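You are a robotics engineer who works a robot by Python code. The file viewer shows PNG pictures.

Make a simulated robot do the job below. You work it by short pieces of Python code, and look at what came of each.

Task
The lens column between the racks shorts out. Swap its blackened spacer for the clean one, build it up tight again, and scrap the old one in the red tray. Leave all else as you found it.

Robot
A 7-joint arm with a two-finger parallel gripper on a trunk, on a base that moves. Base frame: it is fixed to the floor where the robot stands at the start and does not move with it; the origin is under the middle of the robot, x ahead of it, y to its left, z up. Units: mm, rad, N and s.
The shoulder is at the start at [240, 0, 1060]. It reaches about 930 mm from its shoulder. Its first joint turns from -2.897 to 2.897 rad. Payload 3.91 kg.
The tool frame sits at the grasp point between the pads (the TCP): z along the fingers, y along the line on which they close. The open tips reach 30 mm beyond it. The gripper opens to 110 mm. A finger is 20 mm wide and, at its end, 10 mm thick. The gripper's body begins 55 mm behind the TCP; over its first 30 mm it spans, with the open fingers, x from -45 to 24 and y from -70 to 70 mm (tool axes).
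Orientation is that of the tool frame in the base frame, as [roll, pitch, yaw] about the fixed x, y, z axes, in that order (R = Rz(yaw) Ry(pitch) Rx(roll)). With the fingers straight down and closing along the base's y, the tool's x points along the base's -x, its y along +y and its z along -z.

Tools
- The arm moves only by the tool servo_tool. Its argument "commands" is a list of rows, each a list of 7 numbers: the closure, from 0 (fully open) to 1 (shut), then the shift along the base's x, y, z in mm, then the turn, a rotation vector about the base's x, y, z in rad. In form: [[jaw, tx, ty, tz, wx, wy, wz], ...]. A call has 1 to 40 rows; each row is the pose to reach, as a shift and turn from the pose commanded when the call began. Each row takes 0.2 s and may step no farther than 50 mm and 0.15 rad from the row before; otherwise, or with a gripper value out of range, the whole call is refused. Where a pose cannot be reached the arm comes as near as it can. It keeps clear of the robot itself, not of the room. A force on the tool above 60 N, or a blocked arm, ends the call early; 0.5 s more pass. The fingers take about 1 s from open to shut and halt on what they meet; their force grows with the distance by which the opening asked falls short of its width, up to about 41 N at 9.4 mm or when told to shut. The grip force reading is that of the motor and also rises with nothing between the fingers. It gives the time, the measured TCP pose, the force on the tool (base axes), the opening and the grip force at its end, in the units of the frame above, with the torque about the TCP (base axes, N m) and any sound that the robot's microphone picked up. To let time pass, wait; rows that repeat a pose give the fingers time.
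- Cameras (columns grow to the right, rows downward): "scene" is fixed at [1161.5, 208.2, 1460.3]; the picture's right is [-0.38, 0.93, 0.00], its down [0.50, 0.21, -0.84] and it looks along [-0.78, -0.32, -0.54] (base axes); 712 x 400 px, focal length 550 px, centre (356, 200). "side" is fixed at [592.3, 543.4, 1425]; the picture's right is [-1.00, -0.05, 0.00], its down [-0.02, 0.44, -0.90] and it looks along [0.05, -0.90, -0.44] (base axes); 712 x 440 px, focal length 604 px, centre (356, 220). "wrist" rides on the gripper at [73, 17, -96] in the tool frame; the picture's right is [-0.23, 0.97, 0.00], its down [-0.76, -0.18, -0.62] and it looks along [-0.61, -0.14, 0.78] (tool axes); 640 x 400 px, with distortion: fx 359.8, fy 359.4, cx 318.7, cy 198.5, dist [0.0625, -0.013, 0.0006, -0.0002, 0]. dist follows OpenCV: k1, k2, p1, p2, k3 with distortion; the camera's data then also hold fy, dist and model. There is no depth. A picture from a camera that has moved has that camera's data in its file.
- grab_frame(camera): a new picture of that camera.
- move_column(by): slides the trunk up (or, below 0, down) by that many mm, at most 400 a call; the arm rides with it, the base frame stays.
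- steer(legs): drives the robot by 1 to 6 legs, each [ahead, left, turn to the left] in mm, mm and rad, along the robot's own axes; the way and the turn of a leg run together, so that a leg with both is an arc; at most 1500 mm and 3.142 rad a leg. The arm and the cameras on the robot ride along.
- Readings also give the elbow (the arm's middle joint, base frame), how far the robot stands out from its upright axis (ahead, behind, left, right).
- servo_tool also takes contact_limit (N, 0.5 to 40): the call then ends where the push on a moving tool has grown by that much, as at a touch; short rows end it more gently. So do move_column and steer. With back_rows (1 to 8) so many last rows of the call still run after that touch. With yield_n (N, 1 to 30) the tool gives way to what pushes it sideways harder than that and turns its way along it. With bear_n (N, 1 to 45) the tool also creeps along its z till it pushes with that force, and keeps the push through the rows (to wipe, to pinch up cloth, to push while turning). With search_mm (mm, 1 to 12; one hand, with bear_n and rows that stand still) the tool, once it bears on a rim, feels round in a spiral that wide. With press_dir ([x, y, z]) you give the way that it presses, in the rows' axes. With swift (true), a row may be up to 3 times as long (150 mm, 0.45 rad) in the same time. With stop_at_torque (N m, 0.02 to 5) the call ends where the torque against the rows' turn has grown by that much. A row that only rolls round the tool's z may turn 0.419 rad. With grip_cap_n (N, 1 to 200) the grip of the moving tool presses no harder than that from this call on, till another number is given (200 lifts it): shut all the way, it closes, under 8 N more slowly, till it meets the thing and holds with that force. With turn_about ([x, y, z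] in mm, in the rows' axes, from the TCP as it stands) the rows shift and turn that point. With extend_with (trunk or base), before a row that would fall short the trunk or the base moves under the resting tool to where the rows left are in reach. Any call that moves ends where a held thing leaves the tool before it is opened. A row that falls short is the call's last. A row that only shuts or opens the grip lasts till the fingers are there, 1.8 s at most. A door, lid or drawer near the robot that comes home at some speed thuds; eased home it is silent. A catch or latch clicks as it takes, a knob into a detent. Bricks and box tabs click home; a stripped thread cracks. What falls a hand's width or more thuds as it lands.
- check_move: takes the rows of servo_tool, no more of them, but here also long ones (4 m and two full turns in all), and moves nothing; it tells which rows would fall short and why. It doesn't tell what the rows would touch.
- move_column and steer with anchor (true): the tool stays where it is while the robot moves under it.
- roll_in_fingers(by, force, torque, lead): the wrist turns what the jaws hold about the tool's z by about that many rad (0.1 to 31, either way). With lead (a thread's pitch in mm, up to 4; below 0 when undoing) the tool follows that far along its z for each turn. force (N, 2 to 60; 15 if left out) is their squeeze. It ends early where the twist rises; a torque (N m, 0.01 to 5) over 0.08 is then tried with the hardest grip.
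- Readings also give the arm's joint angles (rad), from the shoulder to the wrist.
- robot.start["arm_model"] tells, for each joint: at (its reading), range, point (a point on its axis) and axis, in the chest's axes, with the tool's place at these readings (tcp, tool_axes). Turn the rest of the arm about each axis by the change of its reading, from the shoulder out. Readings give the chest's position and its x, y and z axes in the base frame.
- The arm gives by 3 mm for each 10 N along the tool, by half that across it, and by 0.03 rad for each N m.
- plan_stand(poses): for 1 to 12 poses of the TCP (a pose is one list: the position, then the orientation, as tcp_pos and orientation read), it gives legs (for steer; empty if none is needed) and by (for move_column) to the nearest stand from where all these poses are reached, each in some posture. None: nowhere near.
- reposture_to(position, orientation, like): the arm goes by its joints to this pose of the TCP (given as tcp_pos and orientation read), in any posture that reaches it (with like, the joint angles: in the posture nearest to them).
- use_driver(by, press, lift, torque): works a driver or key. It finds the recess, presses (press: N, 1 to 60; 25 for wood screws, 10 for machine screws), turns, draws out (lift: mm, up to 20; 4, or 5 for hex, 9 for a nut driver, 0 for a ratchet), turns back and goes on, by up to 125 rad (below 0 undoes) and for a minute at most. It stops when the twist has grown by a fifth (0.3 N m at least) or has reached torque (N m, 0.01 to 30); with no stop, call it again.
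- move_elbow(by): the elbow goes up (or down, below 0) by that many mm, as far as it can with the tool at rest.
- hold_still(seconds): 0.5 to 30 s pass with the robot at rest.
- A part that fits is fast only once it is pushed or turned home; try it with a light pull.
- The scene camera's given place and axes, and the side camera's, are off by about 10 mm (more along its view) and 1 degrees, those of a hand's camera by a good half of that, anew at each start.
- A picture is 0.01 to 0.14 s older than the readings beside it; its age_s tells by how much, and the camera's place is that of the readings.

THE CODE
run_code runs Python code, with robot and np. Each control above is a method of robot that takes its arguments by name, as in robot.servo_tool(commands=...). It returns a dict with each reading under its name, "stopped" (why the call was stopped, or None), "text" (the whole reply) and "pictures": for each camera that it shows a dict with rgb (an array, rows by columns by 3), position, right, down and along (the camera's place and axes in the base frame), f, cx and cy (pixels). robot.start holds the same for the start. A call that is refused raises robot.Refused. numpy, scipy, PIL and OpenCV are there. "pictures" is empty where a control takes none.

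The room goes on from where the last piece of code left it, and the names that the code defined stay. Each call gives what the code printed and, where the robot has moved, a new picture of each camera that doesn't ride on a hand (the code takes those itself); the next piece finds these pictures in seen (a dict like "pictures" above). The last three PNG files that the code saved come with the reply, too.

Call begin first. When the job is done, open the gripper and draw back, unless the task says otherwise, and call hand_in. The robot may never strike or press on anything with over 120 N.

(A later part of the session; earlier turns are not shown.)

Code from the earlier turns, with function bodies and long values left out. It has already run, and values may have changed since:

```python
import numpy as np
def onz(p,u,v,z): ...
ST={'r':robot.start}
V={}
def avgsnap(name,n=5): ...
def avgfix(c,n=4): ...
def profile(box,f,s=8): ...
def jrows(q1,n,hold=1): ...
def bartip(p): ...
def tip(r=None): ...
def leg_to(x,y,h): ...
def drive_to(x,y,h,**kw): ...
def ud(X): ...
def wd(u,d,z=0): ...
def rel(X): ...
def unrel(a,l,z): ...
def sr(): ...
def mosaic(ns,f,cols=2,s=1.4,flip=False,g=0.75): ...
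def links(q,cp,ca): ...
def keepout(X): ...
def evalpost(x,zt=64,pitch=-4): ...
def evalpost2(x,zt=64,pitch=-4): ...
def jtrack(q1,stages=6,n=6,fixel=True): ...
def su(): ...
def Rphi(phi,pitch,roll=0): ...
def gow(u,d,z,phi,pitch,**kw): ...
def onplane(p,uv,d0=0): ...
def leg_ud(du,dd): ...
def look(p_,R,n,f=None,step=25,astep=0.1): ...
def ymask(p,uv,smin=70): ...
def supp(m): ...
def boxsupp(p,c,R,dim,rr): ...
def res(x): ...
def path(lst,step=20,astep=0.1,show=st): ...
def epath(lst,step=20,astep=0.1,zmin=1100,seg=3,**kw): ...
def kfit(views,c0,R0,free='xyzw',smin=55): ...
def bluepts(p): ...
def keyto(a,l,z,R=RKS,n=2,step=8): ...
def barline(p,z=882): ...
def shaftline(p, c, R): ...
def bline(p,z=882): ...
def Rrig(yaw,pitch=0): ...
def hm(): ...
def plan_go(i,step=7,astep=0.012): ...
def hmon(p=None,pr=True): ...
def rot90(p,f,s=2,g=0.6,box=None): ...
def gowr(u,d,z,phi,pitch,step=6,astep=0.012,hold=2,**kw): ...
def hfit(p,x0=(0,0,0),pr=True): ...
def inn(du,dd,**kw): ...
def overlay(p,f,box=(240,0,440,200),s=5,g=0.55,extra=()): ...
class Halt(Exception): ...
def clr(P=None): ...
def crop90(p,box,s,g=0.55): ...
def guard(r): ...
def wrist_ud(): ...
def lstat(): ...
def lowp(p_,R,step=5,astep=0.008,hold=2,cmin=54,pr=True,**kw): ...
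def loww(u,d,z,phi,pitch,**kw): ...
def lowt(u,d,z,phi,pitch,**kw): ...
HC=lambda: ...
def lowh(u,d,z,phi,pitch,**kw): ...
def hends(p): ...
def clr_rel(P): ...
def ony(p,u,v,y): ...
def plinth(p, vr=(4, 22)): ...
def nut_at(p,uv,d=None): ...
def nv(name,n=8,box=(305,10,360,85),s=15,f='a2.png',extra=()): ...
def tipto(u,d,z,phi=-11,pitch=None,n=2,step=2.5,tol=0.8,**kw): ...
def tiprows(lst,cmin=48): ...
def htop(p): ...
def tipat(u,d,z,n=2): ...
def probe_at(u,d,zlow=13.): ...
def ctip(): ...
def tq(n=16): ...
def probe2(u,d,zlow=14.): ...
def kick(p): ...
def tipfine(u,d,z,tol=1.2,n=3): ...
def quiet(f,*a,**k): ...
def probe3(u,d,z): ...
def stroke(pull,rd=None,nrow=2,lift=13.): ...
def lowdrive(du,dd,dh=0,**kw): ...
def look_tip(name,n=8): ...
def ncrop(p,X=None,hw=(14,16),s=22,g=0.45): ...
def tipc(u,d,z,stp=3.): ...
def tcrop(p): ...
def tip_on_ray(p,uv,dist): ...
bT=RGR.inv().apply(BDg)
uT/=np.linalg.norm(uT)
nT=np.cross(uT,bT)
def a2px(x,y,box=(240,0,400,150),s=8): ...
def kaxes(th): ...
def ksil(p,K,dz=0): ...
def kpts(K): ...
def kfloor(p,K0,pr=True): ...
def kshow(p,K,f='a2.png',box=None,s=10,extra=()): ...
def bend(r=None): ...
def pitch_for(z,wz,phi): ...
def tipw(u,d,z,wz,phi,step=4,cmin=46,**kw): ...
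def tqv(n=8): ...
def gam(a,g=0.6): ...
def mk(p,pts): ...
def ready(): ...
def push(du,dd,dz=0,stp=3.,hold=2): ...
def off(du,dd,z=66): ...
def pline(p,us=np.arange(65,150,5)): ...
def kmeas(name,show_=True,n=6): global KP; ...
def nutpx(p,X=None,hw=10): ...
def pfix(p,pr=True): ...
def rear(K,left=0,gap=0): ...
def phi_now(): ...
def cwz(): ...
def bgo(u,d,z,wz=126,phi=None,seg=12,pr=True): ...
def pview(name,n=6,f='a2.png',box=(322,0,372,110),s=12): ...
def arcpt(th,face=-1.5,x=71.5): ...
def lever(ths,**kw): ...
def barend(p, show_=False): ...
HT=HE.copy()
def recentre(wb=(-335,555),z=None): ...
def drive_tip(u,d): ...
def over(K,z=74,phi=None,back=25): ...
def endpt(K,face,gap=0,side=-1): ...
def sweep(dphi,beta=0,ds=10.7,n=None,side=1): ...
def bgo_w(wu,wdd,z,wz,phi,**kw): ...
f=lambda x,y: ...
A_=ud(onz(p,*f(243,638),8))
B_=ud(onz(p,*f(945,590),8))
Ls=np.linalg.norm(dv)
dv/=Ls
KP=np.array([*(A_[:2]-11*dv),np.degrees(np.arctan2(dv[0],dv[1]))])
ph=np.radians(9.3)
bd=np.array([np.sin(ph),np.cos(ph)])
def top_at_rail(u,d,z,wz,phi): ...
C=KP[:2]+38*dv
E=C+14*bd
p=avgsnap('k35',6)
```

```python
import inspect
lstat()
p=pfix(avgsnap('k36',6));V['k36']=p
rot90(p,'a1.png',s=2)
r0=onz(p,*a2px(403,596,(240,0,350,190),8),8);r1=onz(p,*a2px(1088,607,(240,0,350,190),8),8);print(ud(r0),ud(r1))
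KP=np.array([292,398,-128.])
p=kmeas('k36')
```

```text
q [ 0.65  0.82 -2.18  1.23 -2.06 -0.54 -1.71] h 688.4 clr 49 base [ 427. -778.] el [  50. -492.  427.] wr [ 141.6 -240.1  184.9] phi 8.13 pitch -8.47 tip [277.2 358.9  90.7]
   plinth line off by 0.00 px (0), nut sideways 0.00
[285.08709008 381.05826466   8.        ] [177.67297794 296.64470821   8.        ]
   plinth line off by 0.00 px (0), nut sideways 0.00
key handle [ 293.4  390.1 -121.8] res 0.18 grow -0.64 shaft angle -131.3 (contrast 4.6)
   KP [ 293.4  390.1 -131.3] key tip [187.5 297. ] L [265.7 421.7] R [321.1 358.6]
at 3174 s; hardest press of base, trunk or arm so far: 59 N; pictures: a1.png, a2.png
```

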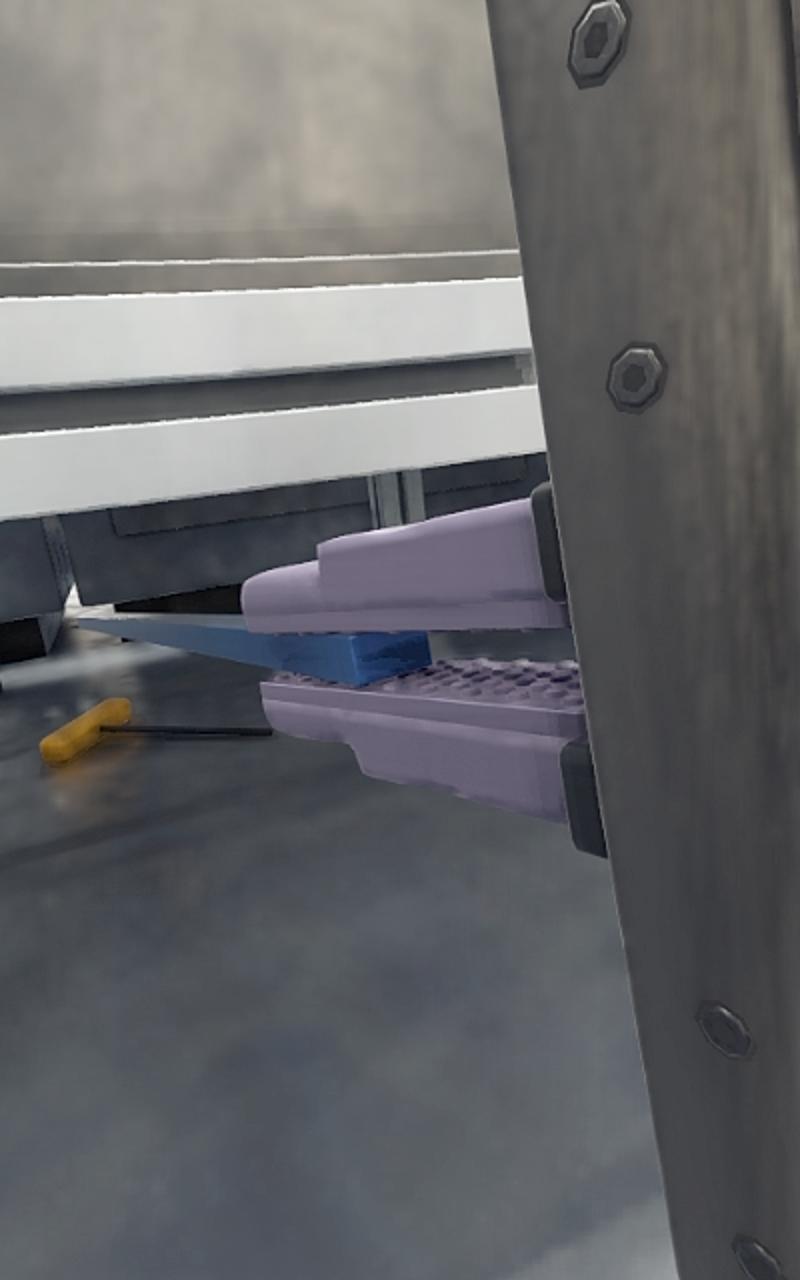

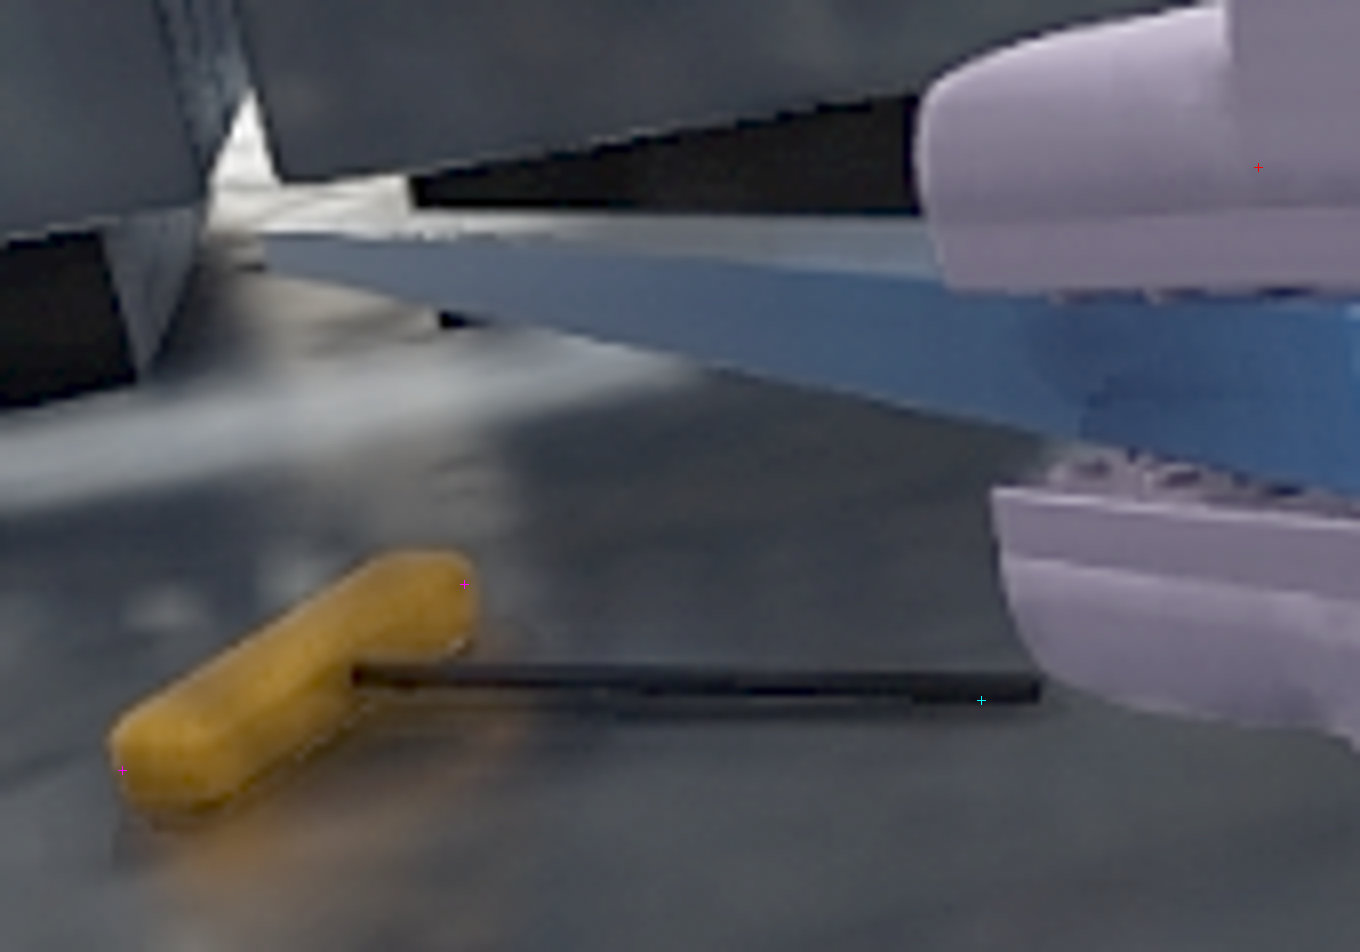

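```python
for wz in (185,195,205,215):
    print(wz,top_at_rail(309,416,5,wz,9.5))
print(HT, bT,nT,uT)
print(ST['r']['text'])
```

```text
185 ([[58.0, 132.0], [41.0, 140.0], [33.0, 148.0], [7.0, 160.0], [-14.0, 171.0], [-7.0, 195.0], [-47.0, 208.0]], -16.6)
195 ([[60.0, 138.0], [43.0, 147.0], [36.0, 155.0], [10.0, 167.0], [-11.0, 179.0], [-4.0, 202.0], [-44.0, 216.0]], -17.6)
205 ([[62.0, 144.0], [46.0, 153.0], [38.0, 161.0], [13.0, 174.0], [-8.0, 186.0], [-0.0, 210.0], [-40.0, 224.0]], -18.6)
215 ([[65.0, 150.0], [48.0, 160.0], [41.0, 168.0], [16.0, 181.0], [-5.0, 193.0], [3.0, 217.0], [-36.0, 232.0]], -19.5)
[-67.88031538  -3.         412.59818563] [-0.18823845  0.          0.98212336] [ 0.98212336 -0.          0.18823845] [0. 1. 0.]
clock: 3173.5
tcp_pos: [-272.9, -1463.8, 155.2]
orientation: [1.716, -0.028, 0.214]
contact_force: [-0.2, 0.0, -1.4]
mean force: [-0.16, 0.06, -1.51]
ft_torque: [0.25, -0.02, -0.02]
opening: 7.9
gripper_force: 41.5
joint angles: [0.649, 0.817, -2.185, 1.229, -2.061, -0.539, -1.71]
elbow: [-378.7, -1007.4, 425.1]
joints allow a turn about the tool's z of: [4.712, 0.0]
trunk travel left (down, up): [-204.0, 479.0]
robot x, y, heading: [28.3, -764.1, -2.332]
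stands out: [743.0, 340.0, 340.0, 340.0]
chest position: [-69.4, -863.8, 688.4]
chest axes: [[-0.6883, -0.7255, -0.0001], [0.7255, -0.6883, -0.0001], [0.0, -0.0001, 1.0]]
hardest press of base, trunk or arm so far: 59 N
stops so far: 12
at 3174 s; hardest press of base, trunk or arm so far: 59 N; pictures: none, as the robot has not moved
```

```python
print(top_at_rail(315,408,8,180,8.5),top_at_rail(315,408,40,180,8.5))
bgo(277,359,42,181,8.5)
print(clr())
```

```text
([[47.0, 130.0], [30.0, 138.0], [22.0, 146.0], [-4.0, 158.0], [-26.0, 168.0], [-19.0, 192.0], [-60.0, 204.0]], -15.8) ([[41.0, 142.0], [23.0, 149.0], [15.0, 156.0], [-11.0, 167.0], [-34.0, 176.0], [-28.0, 201.0], [-70.0, 210.0]], -12.8)
min clr 49
q [ 0.59  0.83 -2.18  1.18 -2.05 -0.5  -1.67] h 688.4 clr 53 base [ 427. -778.] el [  54. -478.  430.] wr [ 138.3 -229.9  180. ] phi 8.74 pitch -12.62 tip [279.  359.3  41.9]
52.556951002270004
at 3177 s; hardest press of base, trunk or arm so far: 59 N; pictures: scene, side
```

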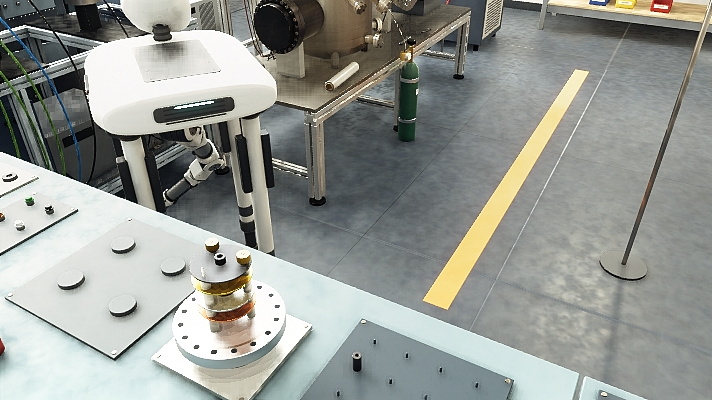

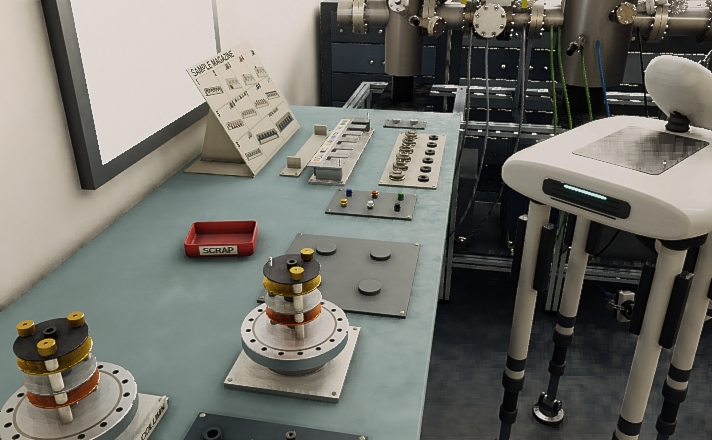

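```python
lowdrive(20,25)
bgo(315,408,34,180,8.5)
p=kmeas('k37',show_=False)
kshow(p,KP,extra=[(tip(),(0,255,0))],box=(240,0,350,190),s=8)
print(tqv(8))
```

```text
after drive clr 52
q [ 0.61  0.83 -2.2   1.19 -2.05 -0.5  -1.66] h 687.9 clr 52 base [ 445. -757.] el [  72. -459.  430.] wr [ 154.1 -212.1  180.1] phi 8.67 pitch -12.55 tip [294.1 377.4  42.7]
min clr 50
q [ 0.5   0.8  -2.1   1.12 -2.02 -0.47 -1.68] h 687.9 clr 50 base [ 445. -757.] el [  92. -435.  424.] wr [ 176.8 -182.4  178.9] phi 8.60 pitch -13.15 tip [315.9 405.8  35.2]
   plinth line off by 0.93 px (14), nut sideways 0.00
key handle [ 300.8  361.3 -110.8] res 1.19 grow -0.14 shaft angle -114.1 (contrast 1.1)
   KP [ 300.8  361.3 -114.1] key tip [172.1 303.8] L [283.7 399.6] R [318. 323.]
[ 0.255 -0.004  0.288]
at 3186 s; hardest press of base, trunk or arm so far: 59 N; pictures: scene, side, a2.png
```

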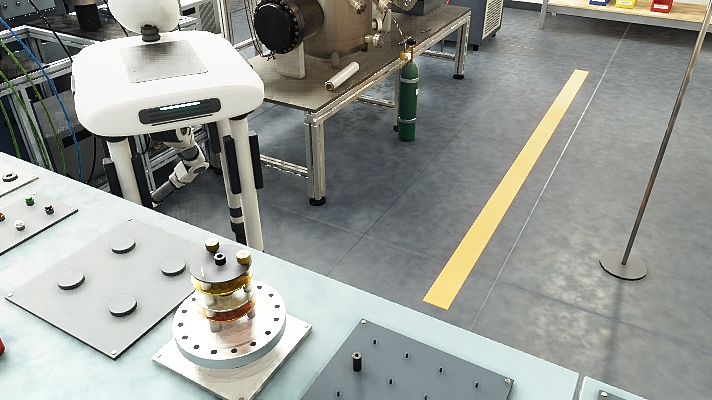

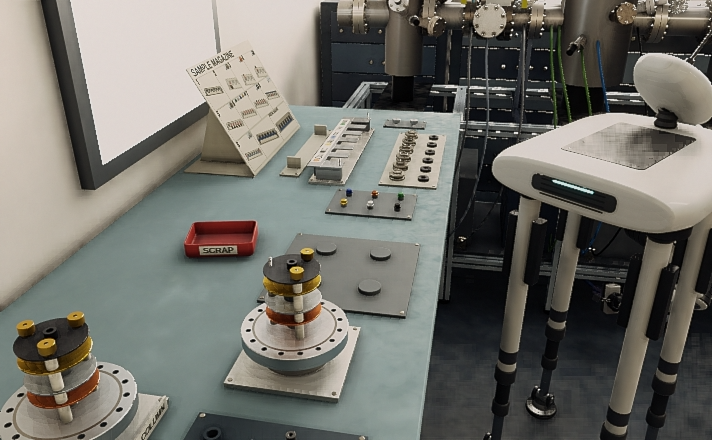

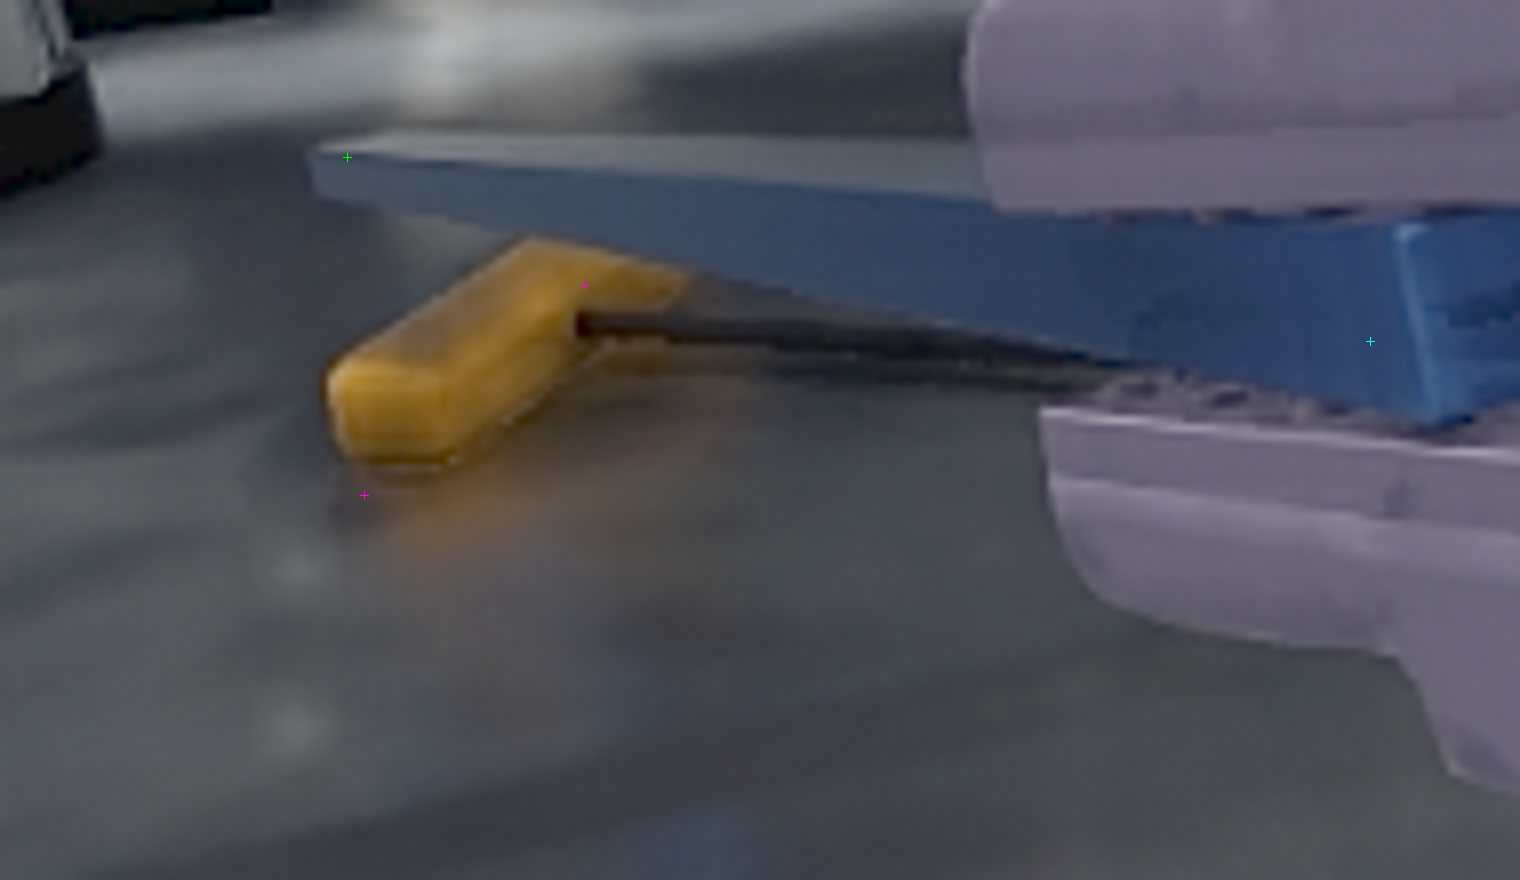

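```python
BX=(240,0,350,190)
p=V['k37']
for nm,xy in dict(Rend=(388,412),root=(580,322),shaft=(1000,348)).items(): print(nm,ud(onz(p,*a2px(*xy,BX,8),8)).round(1))
KP=np.array([293,390,-129.])
for z in (22,14,8,2):
    quiet(tipc,315,408,z);print(z,ud(tip()).round(1),tqv(4),'clr %.0f'%clr())
p=pfix(avgsnap('k38',6));kshow(p,KP,extra=[(tip(),(0,255,0))],box=BX,s=8)
```

```text
Rend [315.  355.7   8. ]
root [285.5 381.2   8. ]
shaft [224.9 332.2   8. ]
22 [314.6 407.1  22.9] [ 0.246 -0.01   0.405] clr 51
14 [314.6 406.3  14.2] [0.173 0.01  0.27 ] clr 52
8 [318.2 408.9  12.4] [-0.291  0.057  0.316] clr 52
2 [319.6 408.3  10.9] [-0.591  0.155 -0.235] clr 51
   plinth line off by 0.30 px (26), nut sideways 0.00
at 3199 s; hardest press of base, trunk or arm so far: 59 N; pictures: scene, side, a2.png
```

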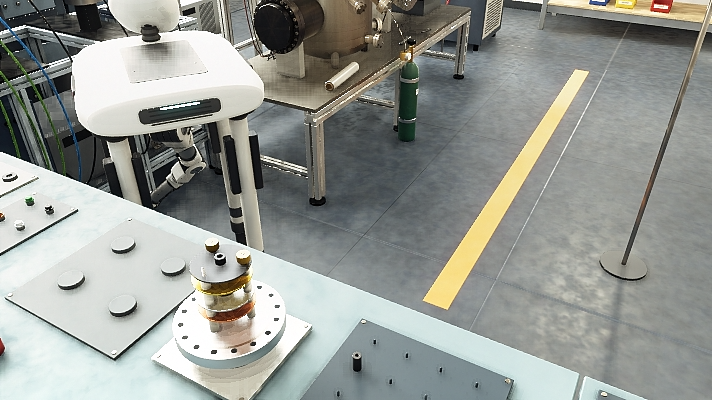

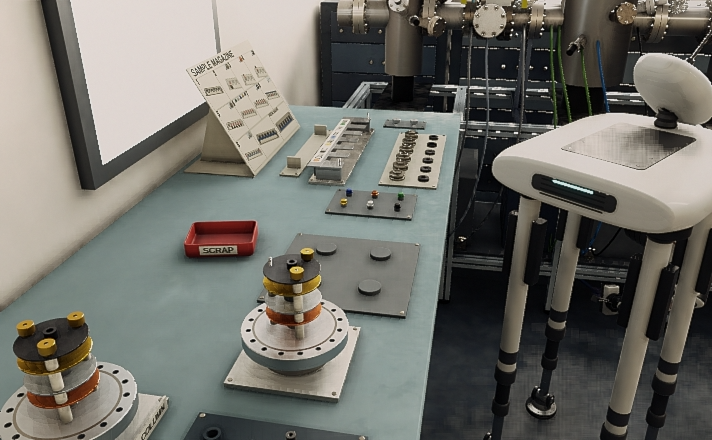

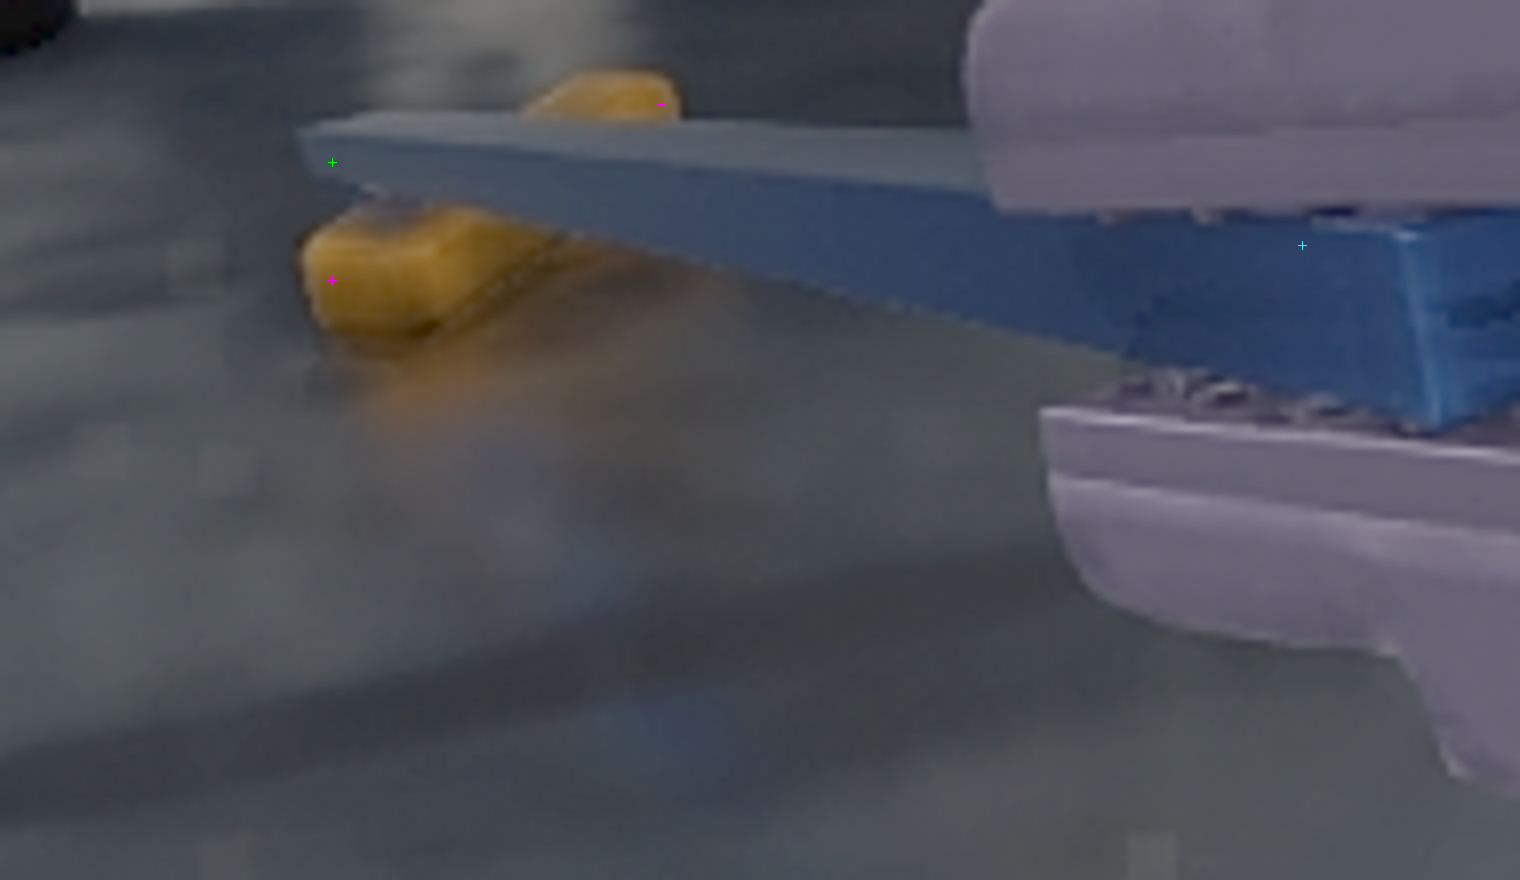

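```python
push(-17,-17,0,stp=3)
print(tqv(4))
p=pfix(avgsnap('k39',6));kshow(p,KP,extra=[(tip(),(0,255,0))],box=BX,s=8)
```

```text
bar end [300.5 391.3   9.8] clr 53
[-0.46   0.178 -0.054]
   plinth line off by 0.94 px (26), nut sideways 0.00
at 3203 s; hardest press of base, trunk or arm so far: 59 N; pictures: scene, side, a2.png
```

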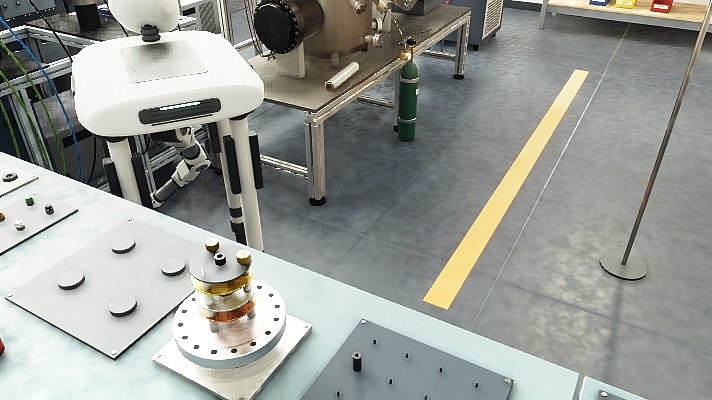

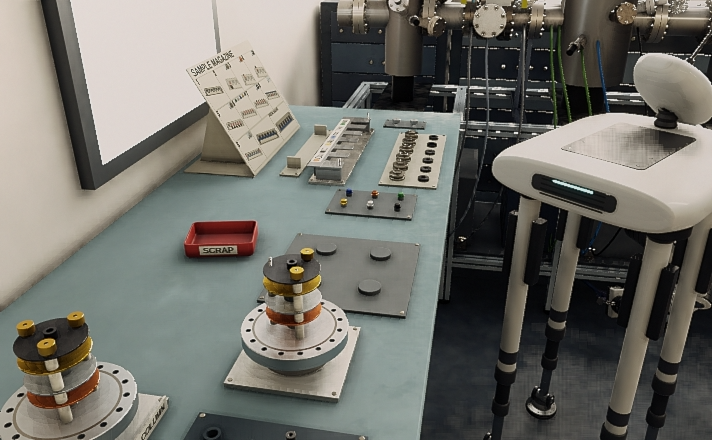

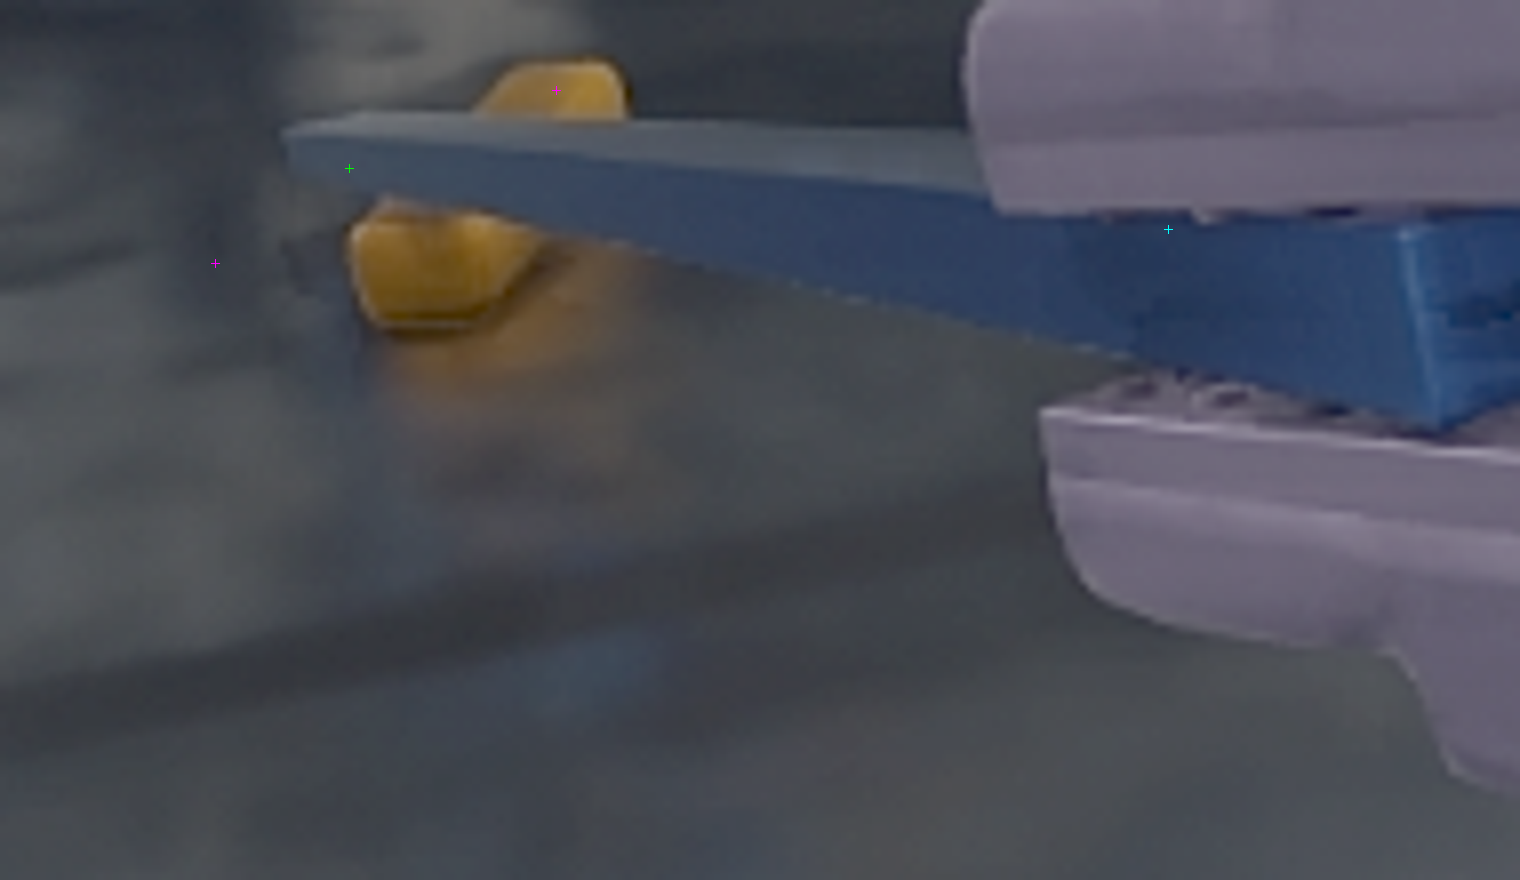

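```python
def railok(u,d,z,wz,phi):
    P_=np.array(top_at_rail(u,d,z,wz,phi)[0]);S=np.concatenate([np.linspace(P_[i],P_[i+1],12) for i in range(len(P_)-1)])
    return not np.any((S[:,0]>-15)&(S[:,1]>169))
def maxwz(u,d,z,phi,top=330):
    w=150
    while w<top and railok(u,d,z,w+3,phi) and railok(u,d,z+28,w+3,phi): w+=3
    return w
def kfind(p,K0,pr=True):
    best=None
    for dth in(-15,0,15):
        try:
            K,ths=kfloor(p,(K0[0],K0[1],K0[2]+dth),pr=False);K,ths=kfloor(p,K,pr=pr and dth==0)
            if best is None or dth==0: best=(K,ths)
        except Exception as e: print(e)
    return best
quiet(tipc,298,391,30)
print(railok(285,355,78,180,8.5))
bgo(285,355,78,180,8.5)
KP=np.array([282,380,-118.])
p=kmeas('k40',show_=False);kshow(p,KP,box=BX,s=8)
```

```text
True
min clr 50
q [ 0.72  0.85 -2.27  1.26 -2.07 -0.58 -1.69] h 687.9 clr 50 base [ 445. -757.] el [  59. -485.  433.] wr [ 144.  -243.8  177.6] phi 8.62 pitch -9.08 tip [284.7 353.   77. ]
   plinth line off by 0.00 px (0), nut sideways 0.00
key handle [ 274.8  377.2 -106.8] res 0.23 grow -0.98 shaft angle -108.1 (contrast 8.2)
   KP [ 274.8  377.2 -108.1] key tip [140.8 333.4] L [261.8 417.1] R [287.9 337.3]
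at 3211 s; hardest press of base, trunk or arm so far: 59 N; pictures: scene, side, a2.png
```

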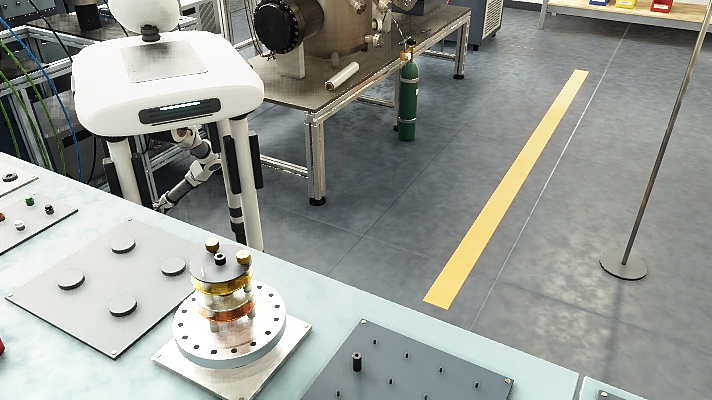

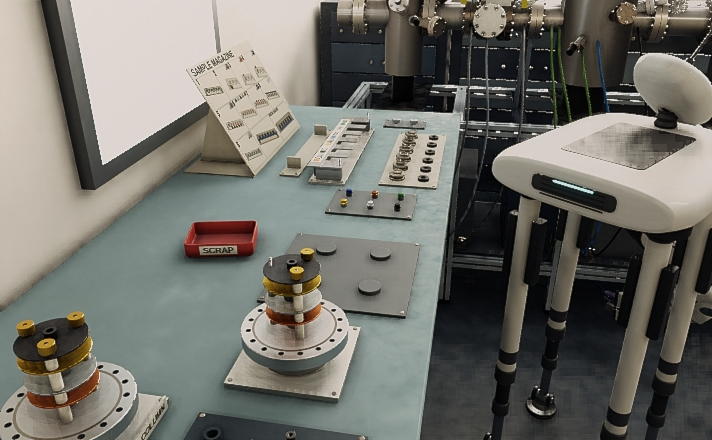

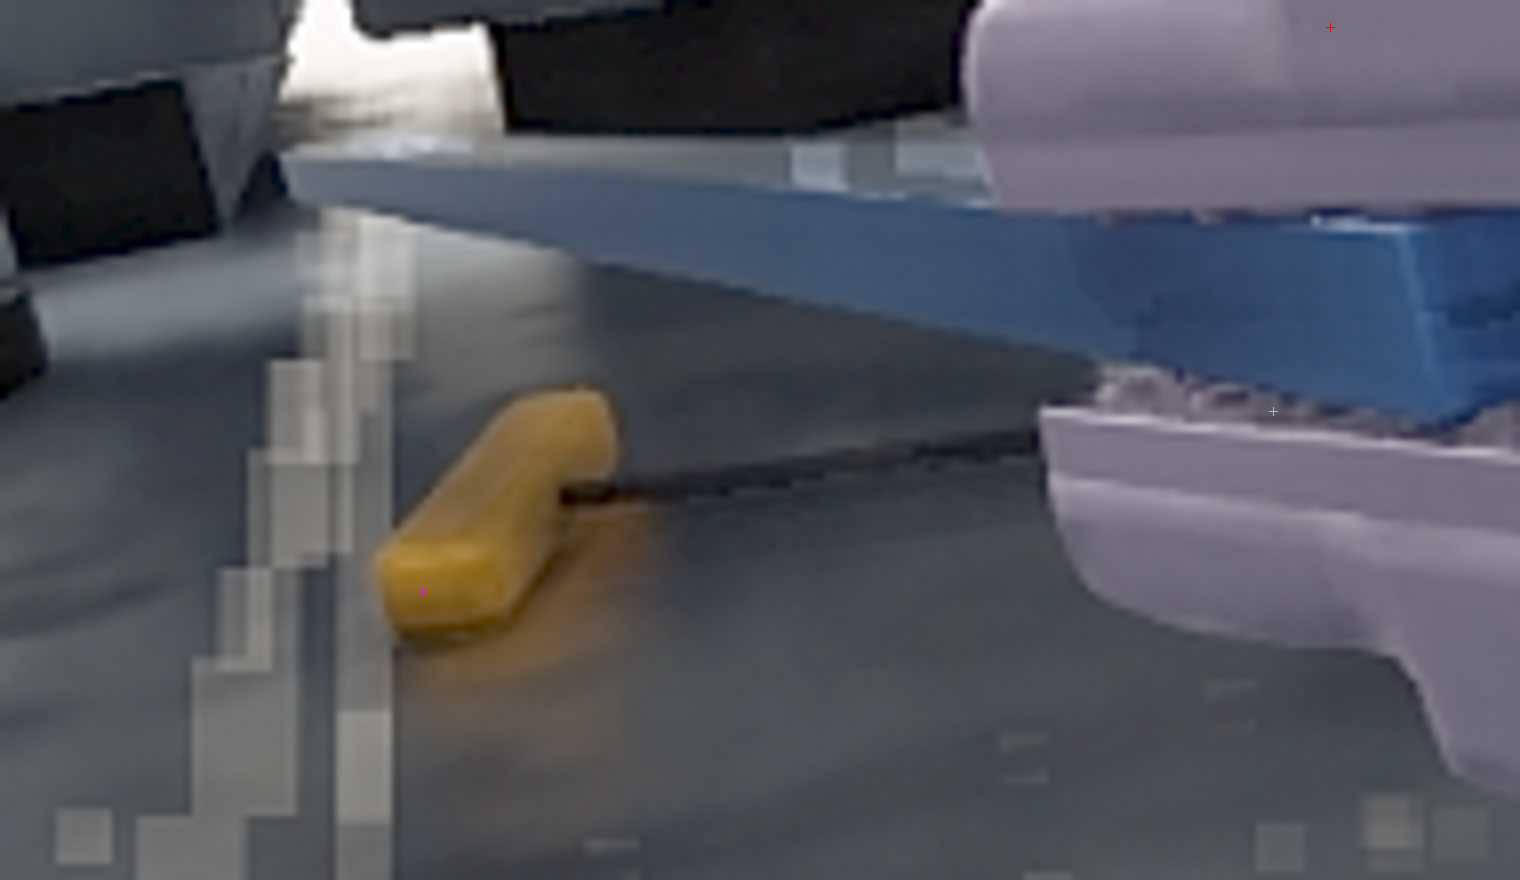

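```python
HT=418*bT+16*nT-3*uT;HE=HT.copy()
def land(u,d,phi,wz=None,zc=3,z0=32):
    wz=wz or maxwz(u,d,zc,phi)
    assert railok(u,d,zc,wz,phi) and railok(u,d,z0,wz,phi)
    bgo(u,d,z0,wz,phi,seg=25,pr=False)
    out=[]
    for z in (18,12,7,zc):
        quiet(tipc,u,d,z);out.append((z,round(ud(tip())[2],1),tqv(1)[0]))
    print('wz',wz,out,'end',ud(tip()).round(1),'clr %.0f'%clr())
def liftlook(name,K0,back=30,z=80):
    global KP
    c=ctip();quiet(tipc,c[0]+1,c[1]+1,30);d=c[1]-back
    while not railok(c[0],d,z,cwz(),phi_now()): d-=5
    bgo(c[0],d,z,cwz(),None,seg=25,pr=False);KP=np.array(K0,float);p=kmeas(name,show_=False);kshow(p,KP,box=BX,s=6,extra=[(tip(),(0,255,0))]);lstat()
print(maxwz(285.5,410,3,8.5))
land(285.5,410,8.5,wz=177,zc=4)
p=pfix(avgsnap('k41',4));kshow(p,KP,f='a1.png',extra=[(tip(),(0,255,0))],box=BX,s=6)
push(-19,-17,0,stp=4)
liftlook('k42',(258,364,-125))
```

```text
180
wz 177 [(18, np.float64(19.4), np.float64(0.251)), (12, np.float64(15.8), np.float64(-0.241)), (7, np.float64(12.4), np.float64(-0.471)), (4, np.float64(11.2), np.float64(-0.563))] end [288.7 411.1  11.4] clr 63
   plinth line off by 1.50 px (26), nut sideways 0.00
bar end [268.9 393.9  11.3] clr 65
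   plinth line off by 0.64 px (5), nut sideways 0.00
key handle [ 258.6  362.2 -116. ] res 0.19 grow -0.87 shaft angle -118.0 (contrast 8.2)
   KP [ 258.6  362.2 -118. ] key tip [134.1 296. ] L [238.8 399.3] R [278.3 325.1]
q [ 0.67  0.88 -2.28  1.19 -2.08 -0.63 -1.61] h 687.9 clr 58 base [ 445. -757.] el [  56. -471.  440.] wr [ 122.1 -235.3  174.6] phi 8.38 pitch -8.61 tip [265.3 362.2  79. ]
at 3230 s; hardest press of base, trunk or arm so far: 59 N; pictures: scene, side, a1.png, a2.png
```

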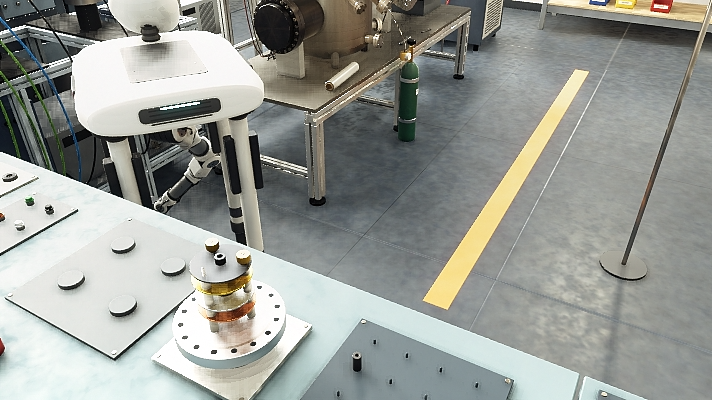

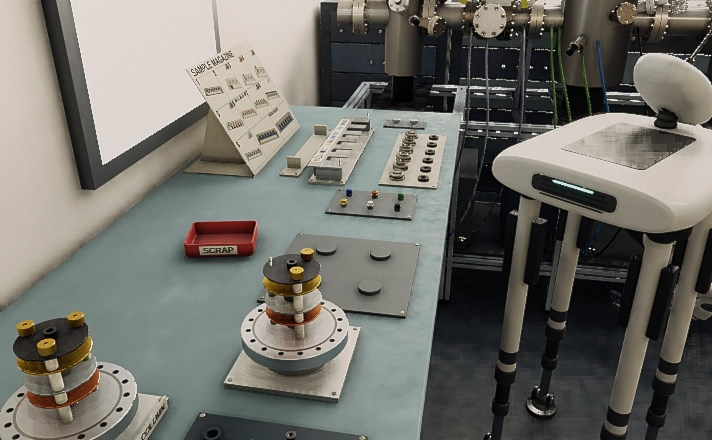

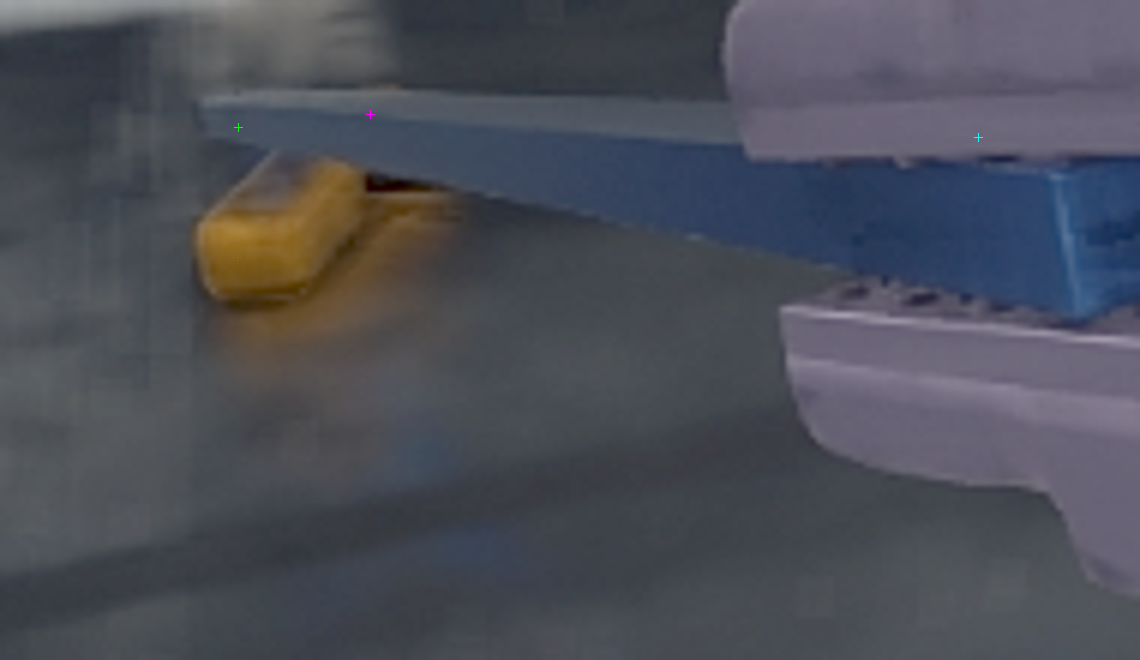

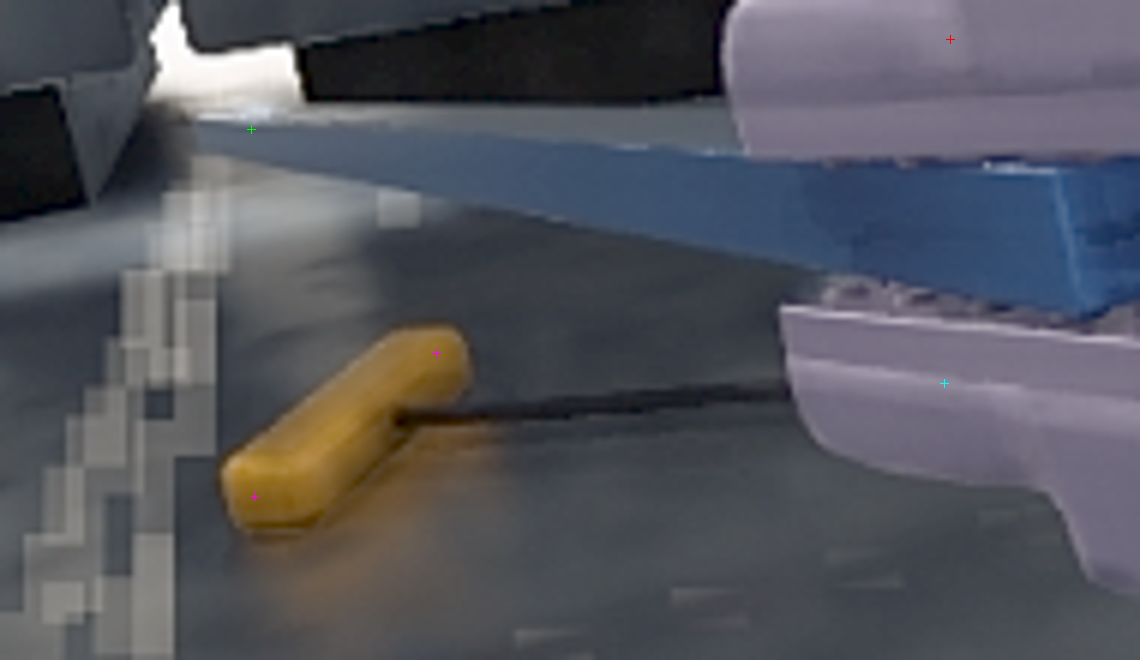

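```python
NOFF=19.5;HT=418*bT+NOFF*nT-3*uT;HE=HT.copy()
def landpt(K,k,phi,ov=17):
    t=np.radians(K[2]);s=np.array([np.sin(t),np.cos(t)]);n=np.array([np.cos(t),-np.sin(t)]);f=np.radians(phi)+NOFF/418;b=np.array([np.sin(f),np.cos(f)]);l=np.array([np.cos(f),-np.sin(f)])
    return np.array(K[:2])+k*n-7*s+ov*b+7*l*np.clip(n@b/0.25,-1,1)
def kstroke(name,k,phi,dv,dth,zc=5,ov=17,top=330):
    E=landpt(KP,k,phi,ov);print('land',E.round(1));land(E[0],E[1],phi,wz=maxwz(E[0],E[1],zc,phi,top),zc=zc);push(dv[0],dv[1],0,stp=4)
    liftlook(name,(KP[0]+0.9*dv[0],KP[1]+0.9*dv[1],KP[2]+dth))
kstroke('k43',18,6.5,(-22,-28),-12)
```

```text
land [265.9 397. ]
wz 189 [(18, np.float64(18.0), np.float64(0.23)), (12, np.float64(15.2), np.float64(-0.24)), (7, np.float64(12.5), np.float64(-0.35)), (5, np.float64(11.2), np.float64(-0.53))] end [266.4 398.   11.2] clr 60
bar end [243.2 370.1  11.4] clr 62
   plinth line off by 0.60 px (14), nut sideways 0.00
key handle [ 236.6  335.4 -132.7] res 0.16 grow -0.50 shaft angle -135.2 (contrast 11.4)
   KP [ 236.6  335.4 -135.2] key tip [137.2 235.4] L [206.8 365. ] R [266.3 305.8]
q [ 0.8   0.89 -2.31  1.31 -2.08 -0.57 -1.68] h 688.1 clr 54 base [ 445. -757.] el [  43. -506.  443.] wr [ 117.3 -262.   185.8] phi 6.44 pitch -9.63 tip [243.5 337.7  79.2]
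at 3250 s; hardest press of base, trunk or arm so far: 59 N; pictures: scene, side, a2.png
```

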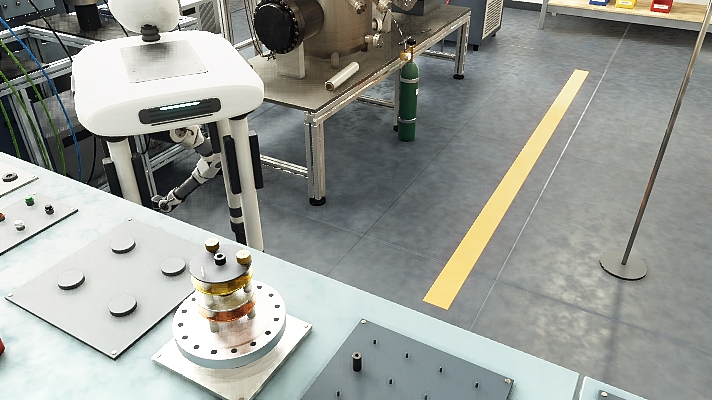

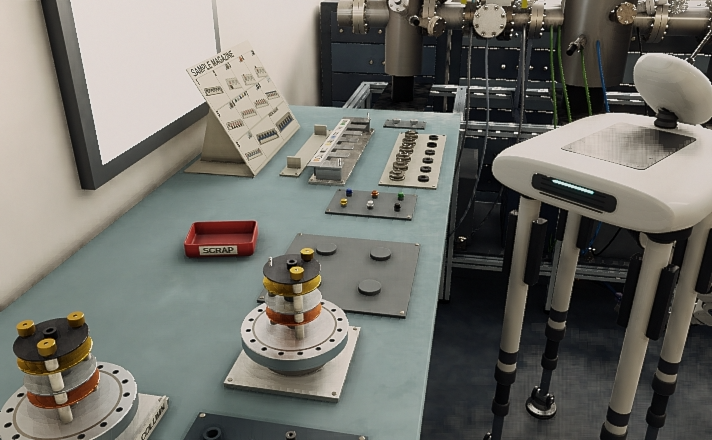

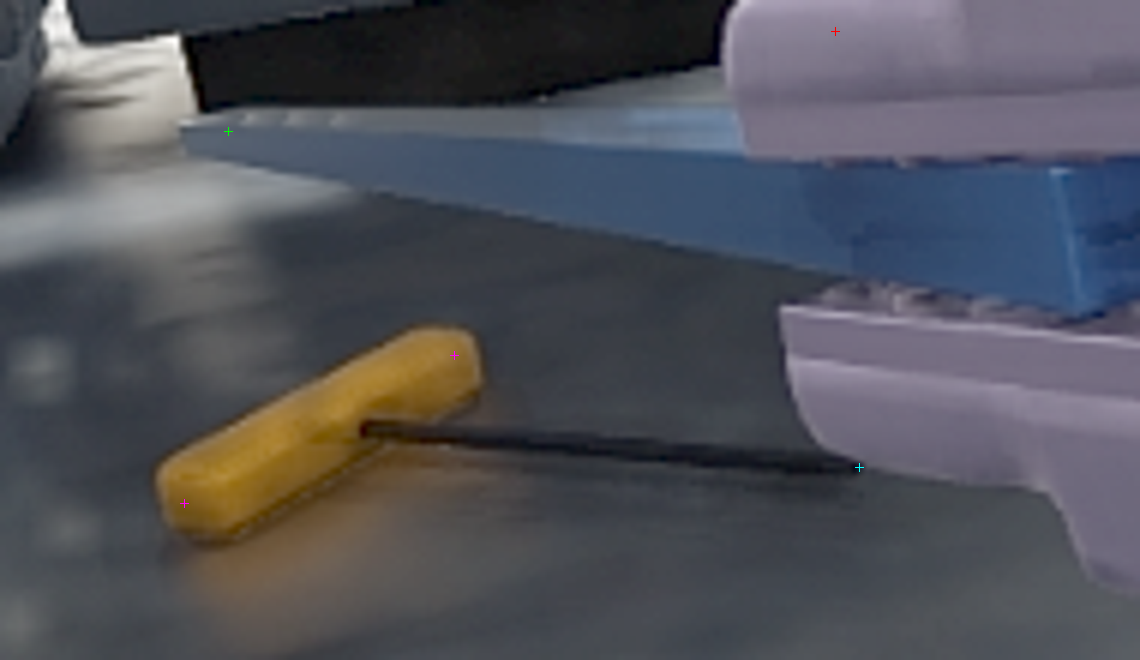

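```python
NOFF=22;HT=418*bT+NOFF*nT-3*uT;HE=HT.copy()
lowdrive(-10,-60)
kstroke('k44',13,3.5,(-12,-42),-14)
```

```text
after drive clr 55
q [ 0.8   0.88 -2.3   1.31 -2.07 -0.56 -1.69] h 688.8 clr 55 base [ 435. -816.] el [  33. -563.  443.] wr [ 109.7 -318.2  187.8] phi 6.44 pitch -9.63 tip [238.3 281.2  81.2]
land [241.2 365.6]
wz 213 [(18, np.float64(19.3), np.float64(0.259)), (12, np.float64(15.7), np.float64(-0.141)), (7, np.float64(15.3), np.float64(-0.356)), (5, np.float64(14.0), np.float64(-0.519))] end [240.9 366.9  13.9] clr 57
bar end [228.8 324.3  10.7] clr 49
   plinth line off by 1.00 px (26), nut sideways 0.00
key handle [ 222.6  298.4 -146.6] res 0.14 grow -0.57 shaft angle -148.8 (contrast 9.2)
   KP [ 222.6  298.4 -148.8] key tip [149.6 177.8] L [186.6 320.1] R [258.5 276.6]
q [ 0.86  0.85 -2.23  1.41 -1.94 -0.4  -1.87] h 689.1 clr 46 base [ 435. -816.] el [  39. -578.  434.] wr [ 130.4 -306.9  214.3] phi 3.66 pitch -12.47 tip [229.4 292.   77.6]
at 3273 s; hardest press of base, trunk or arm so far: 59 N; pictures: scene, side, a2.png
```

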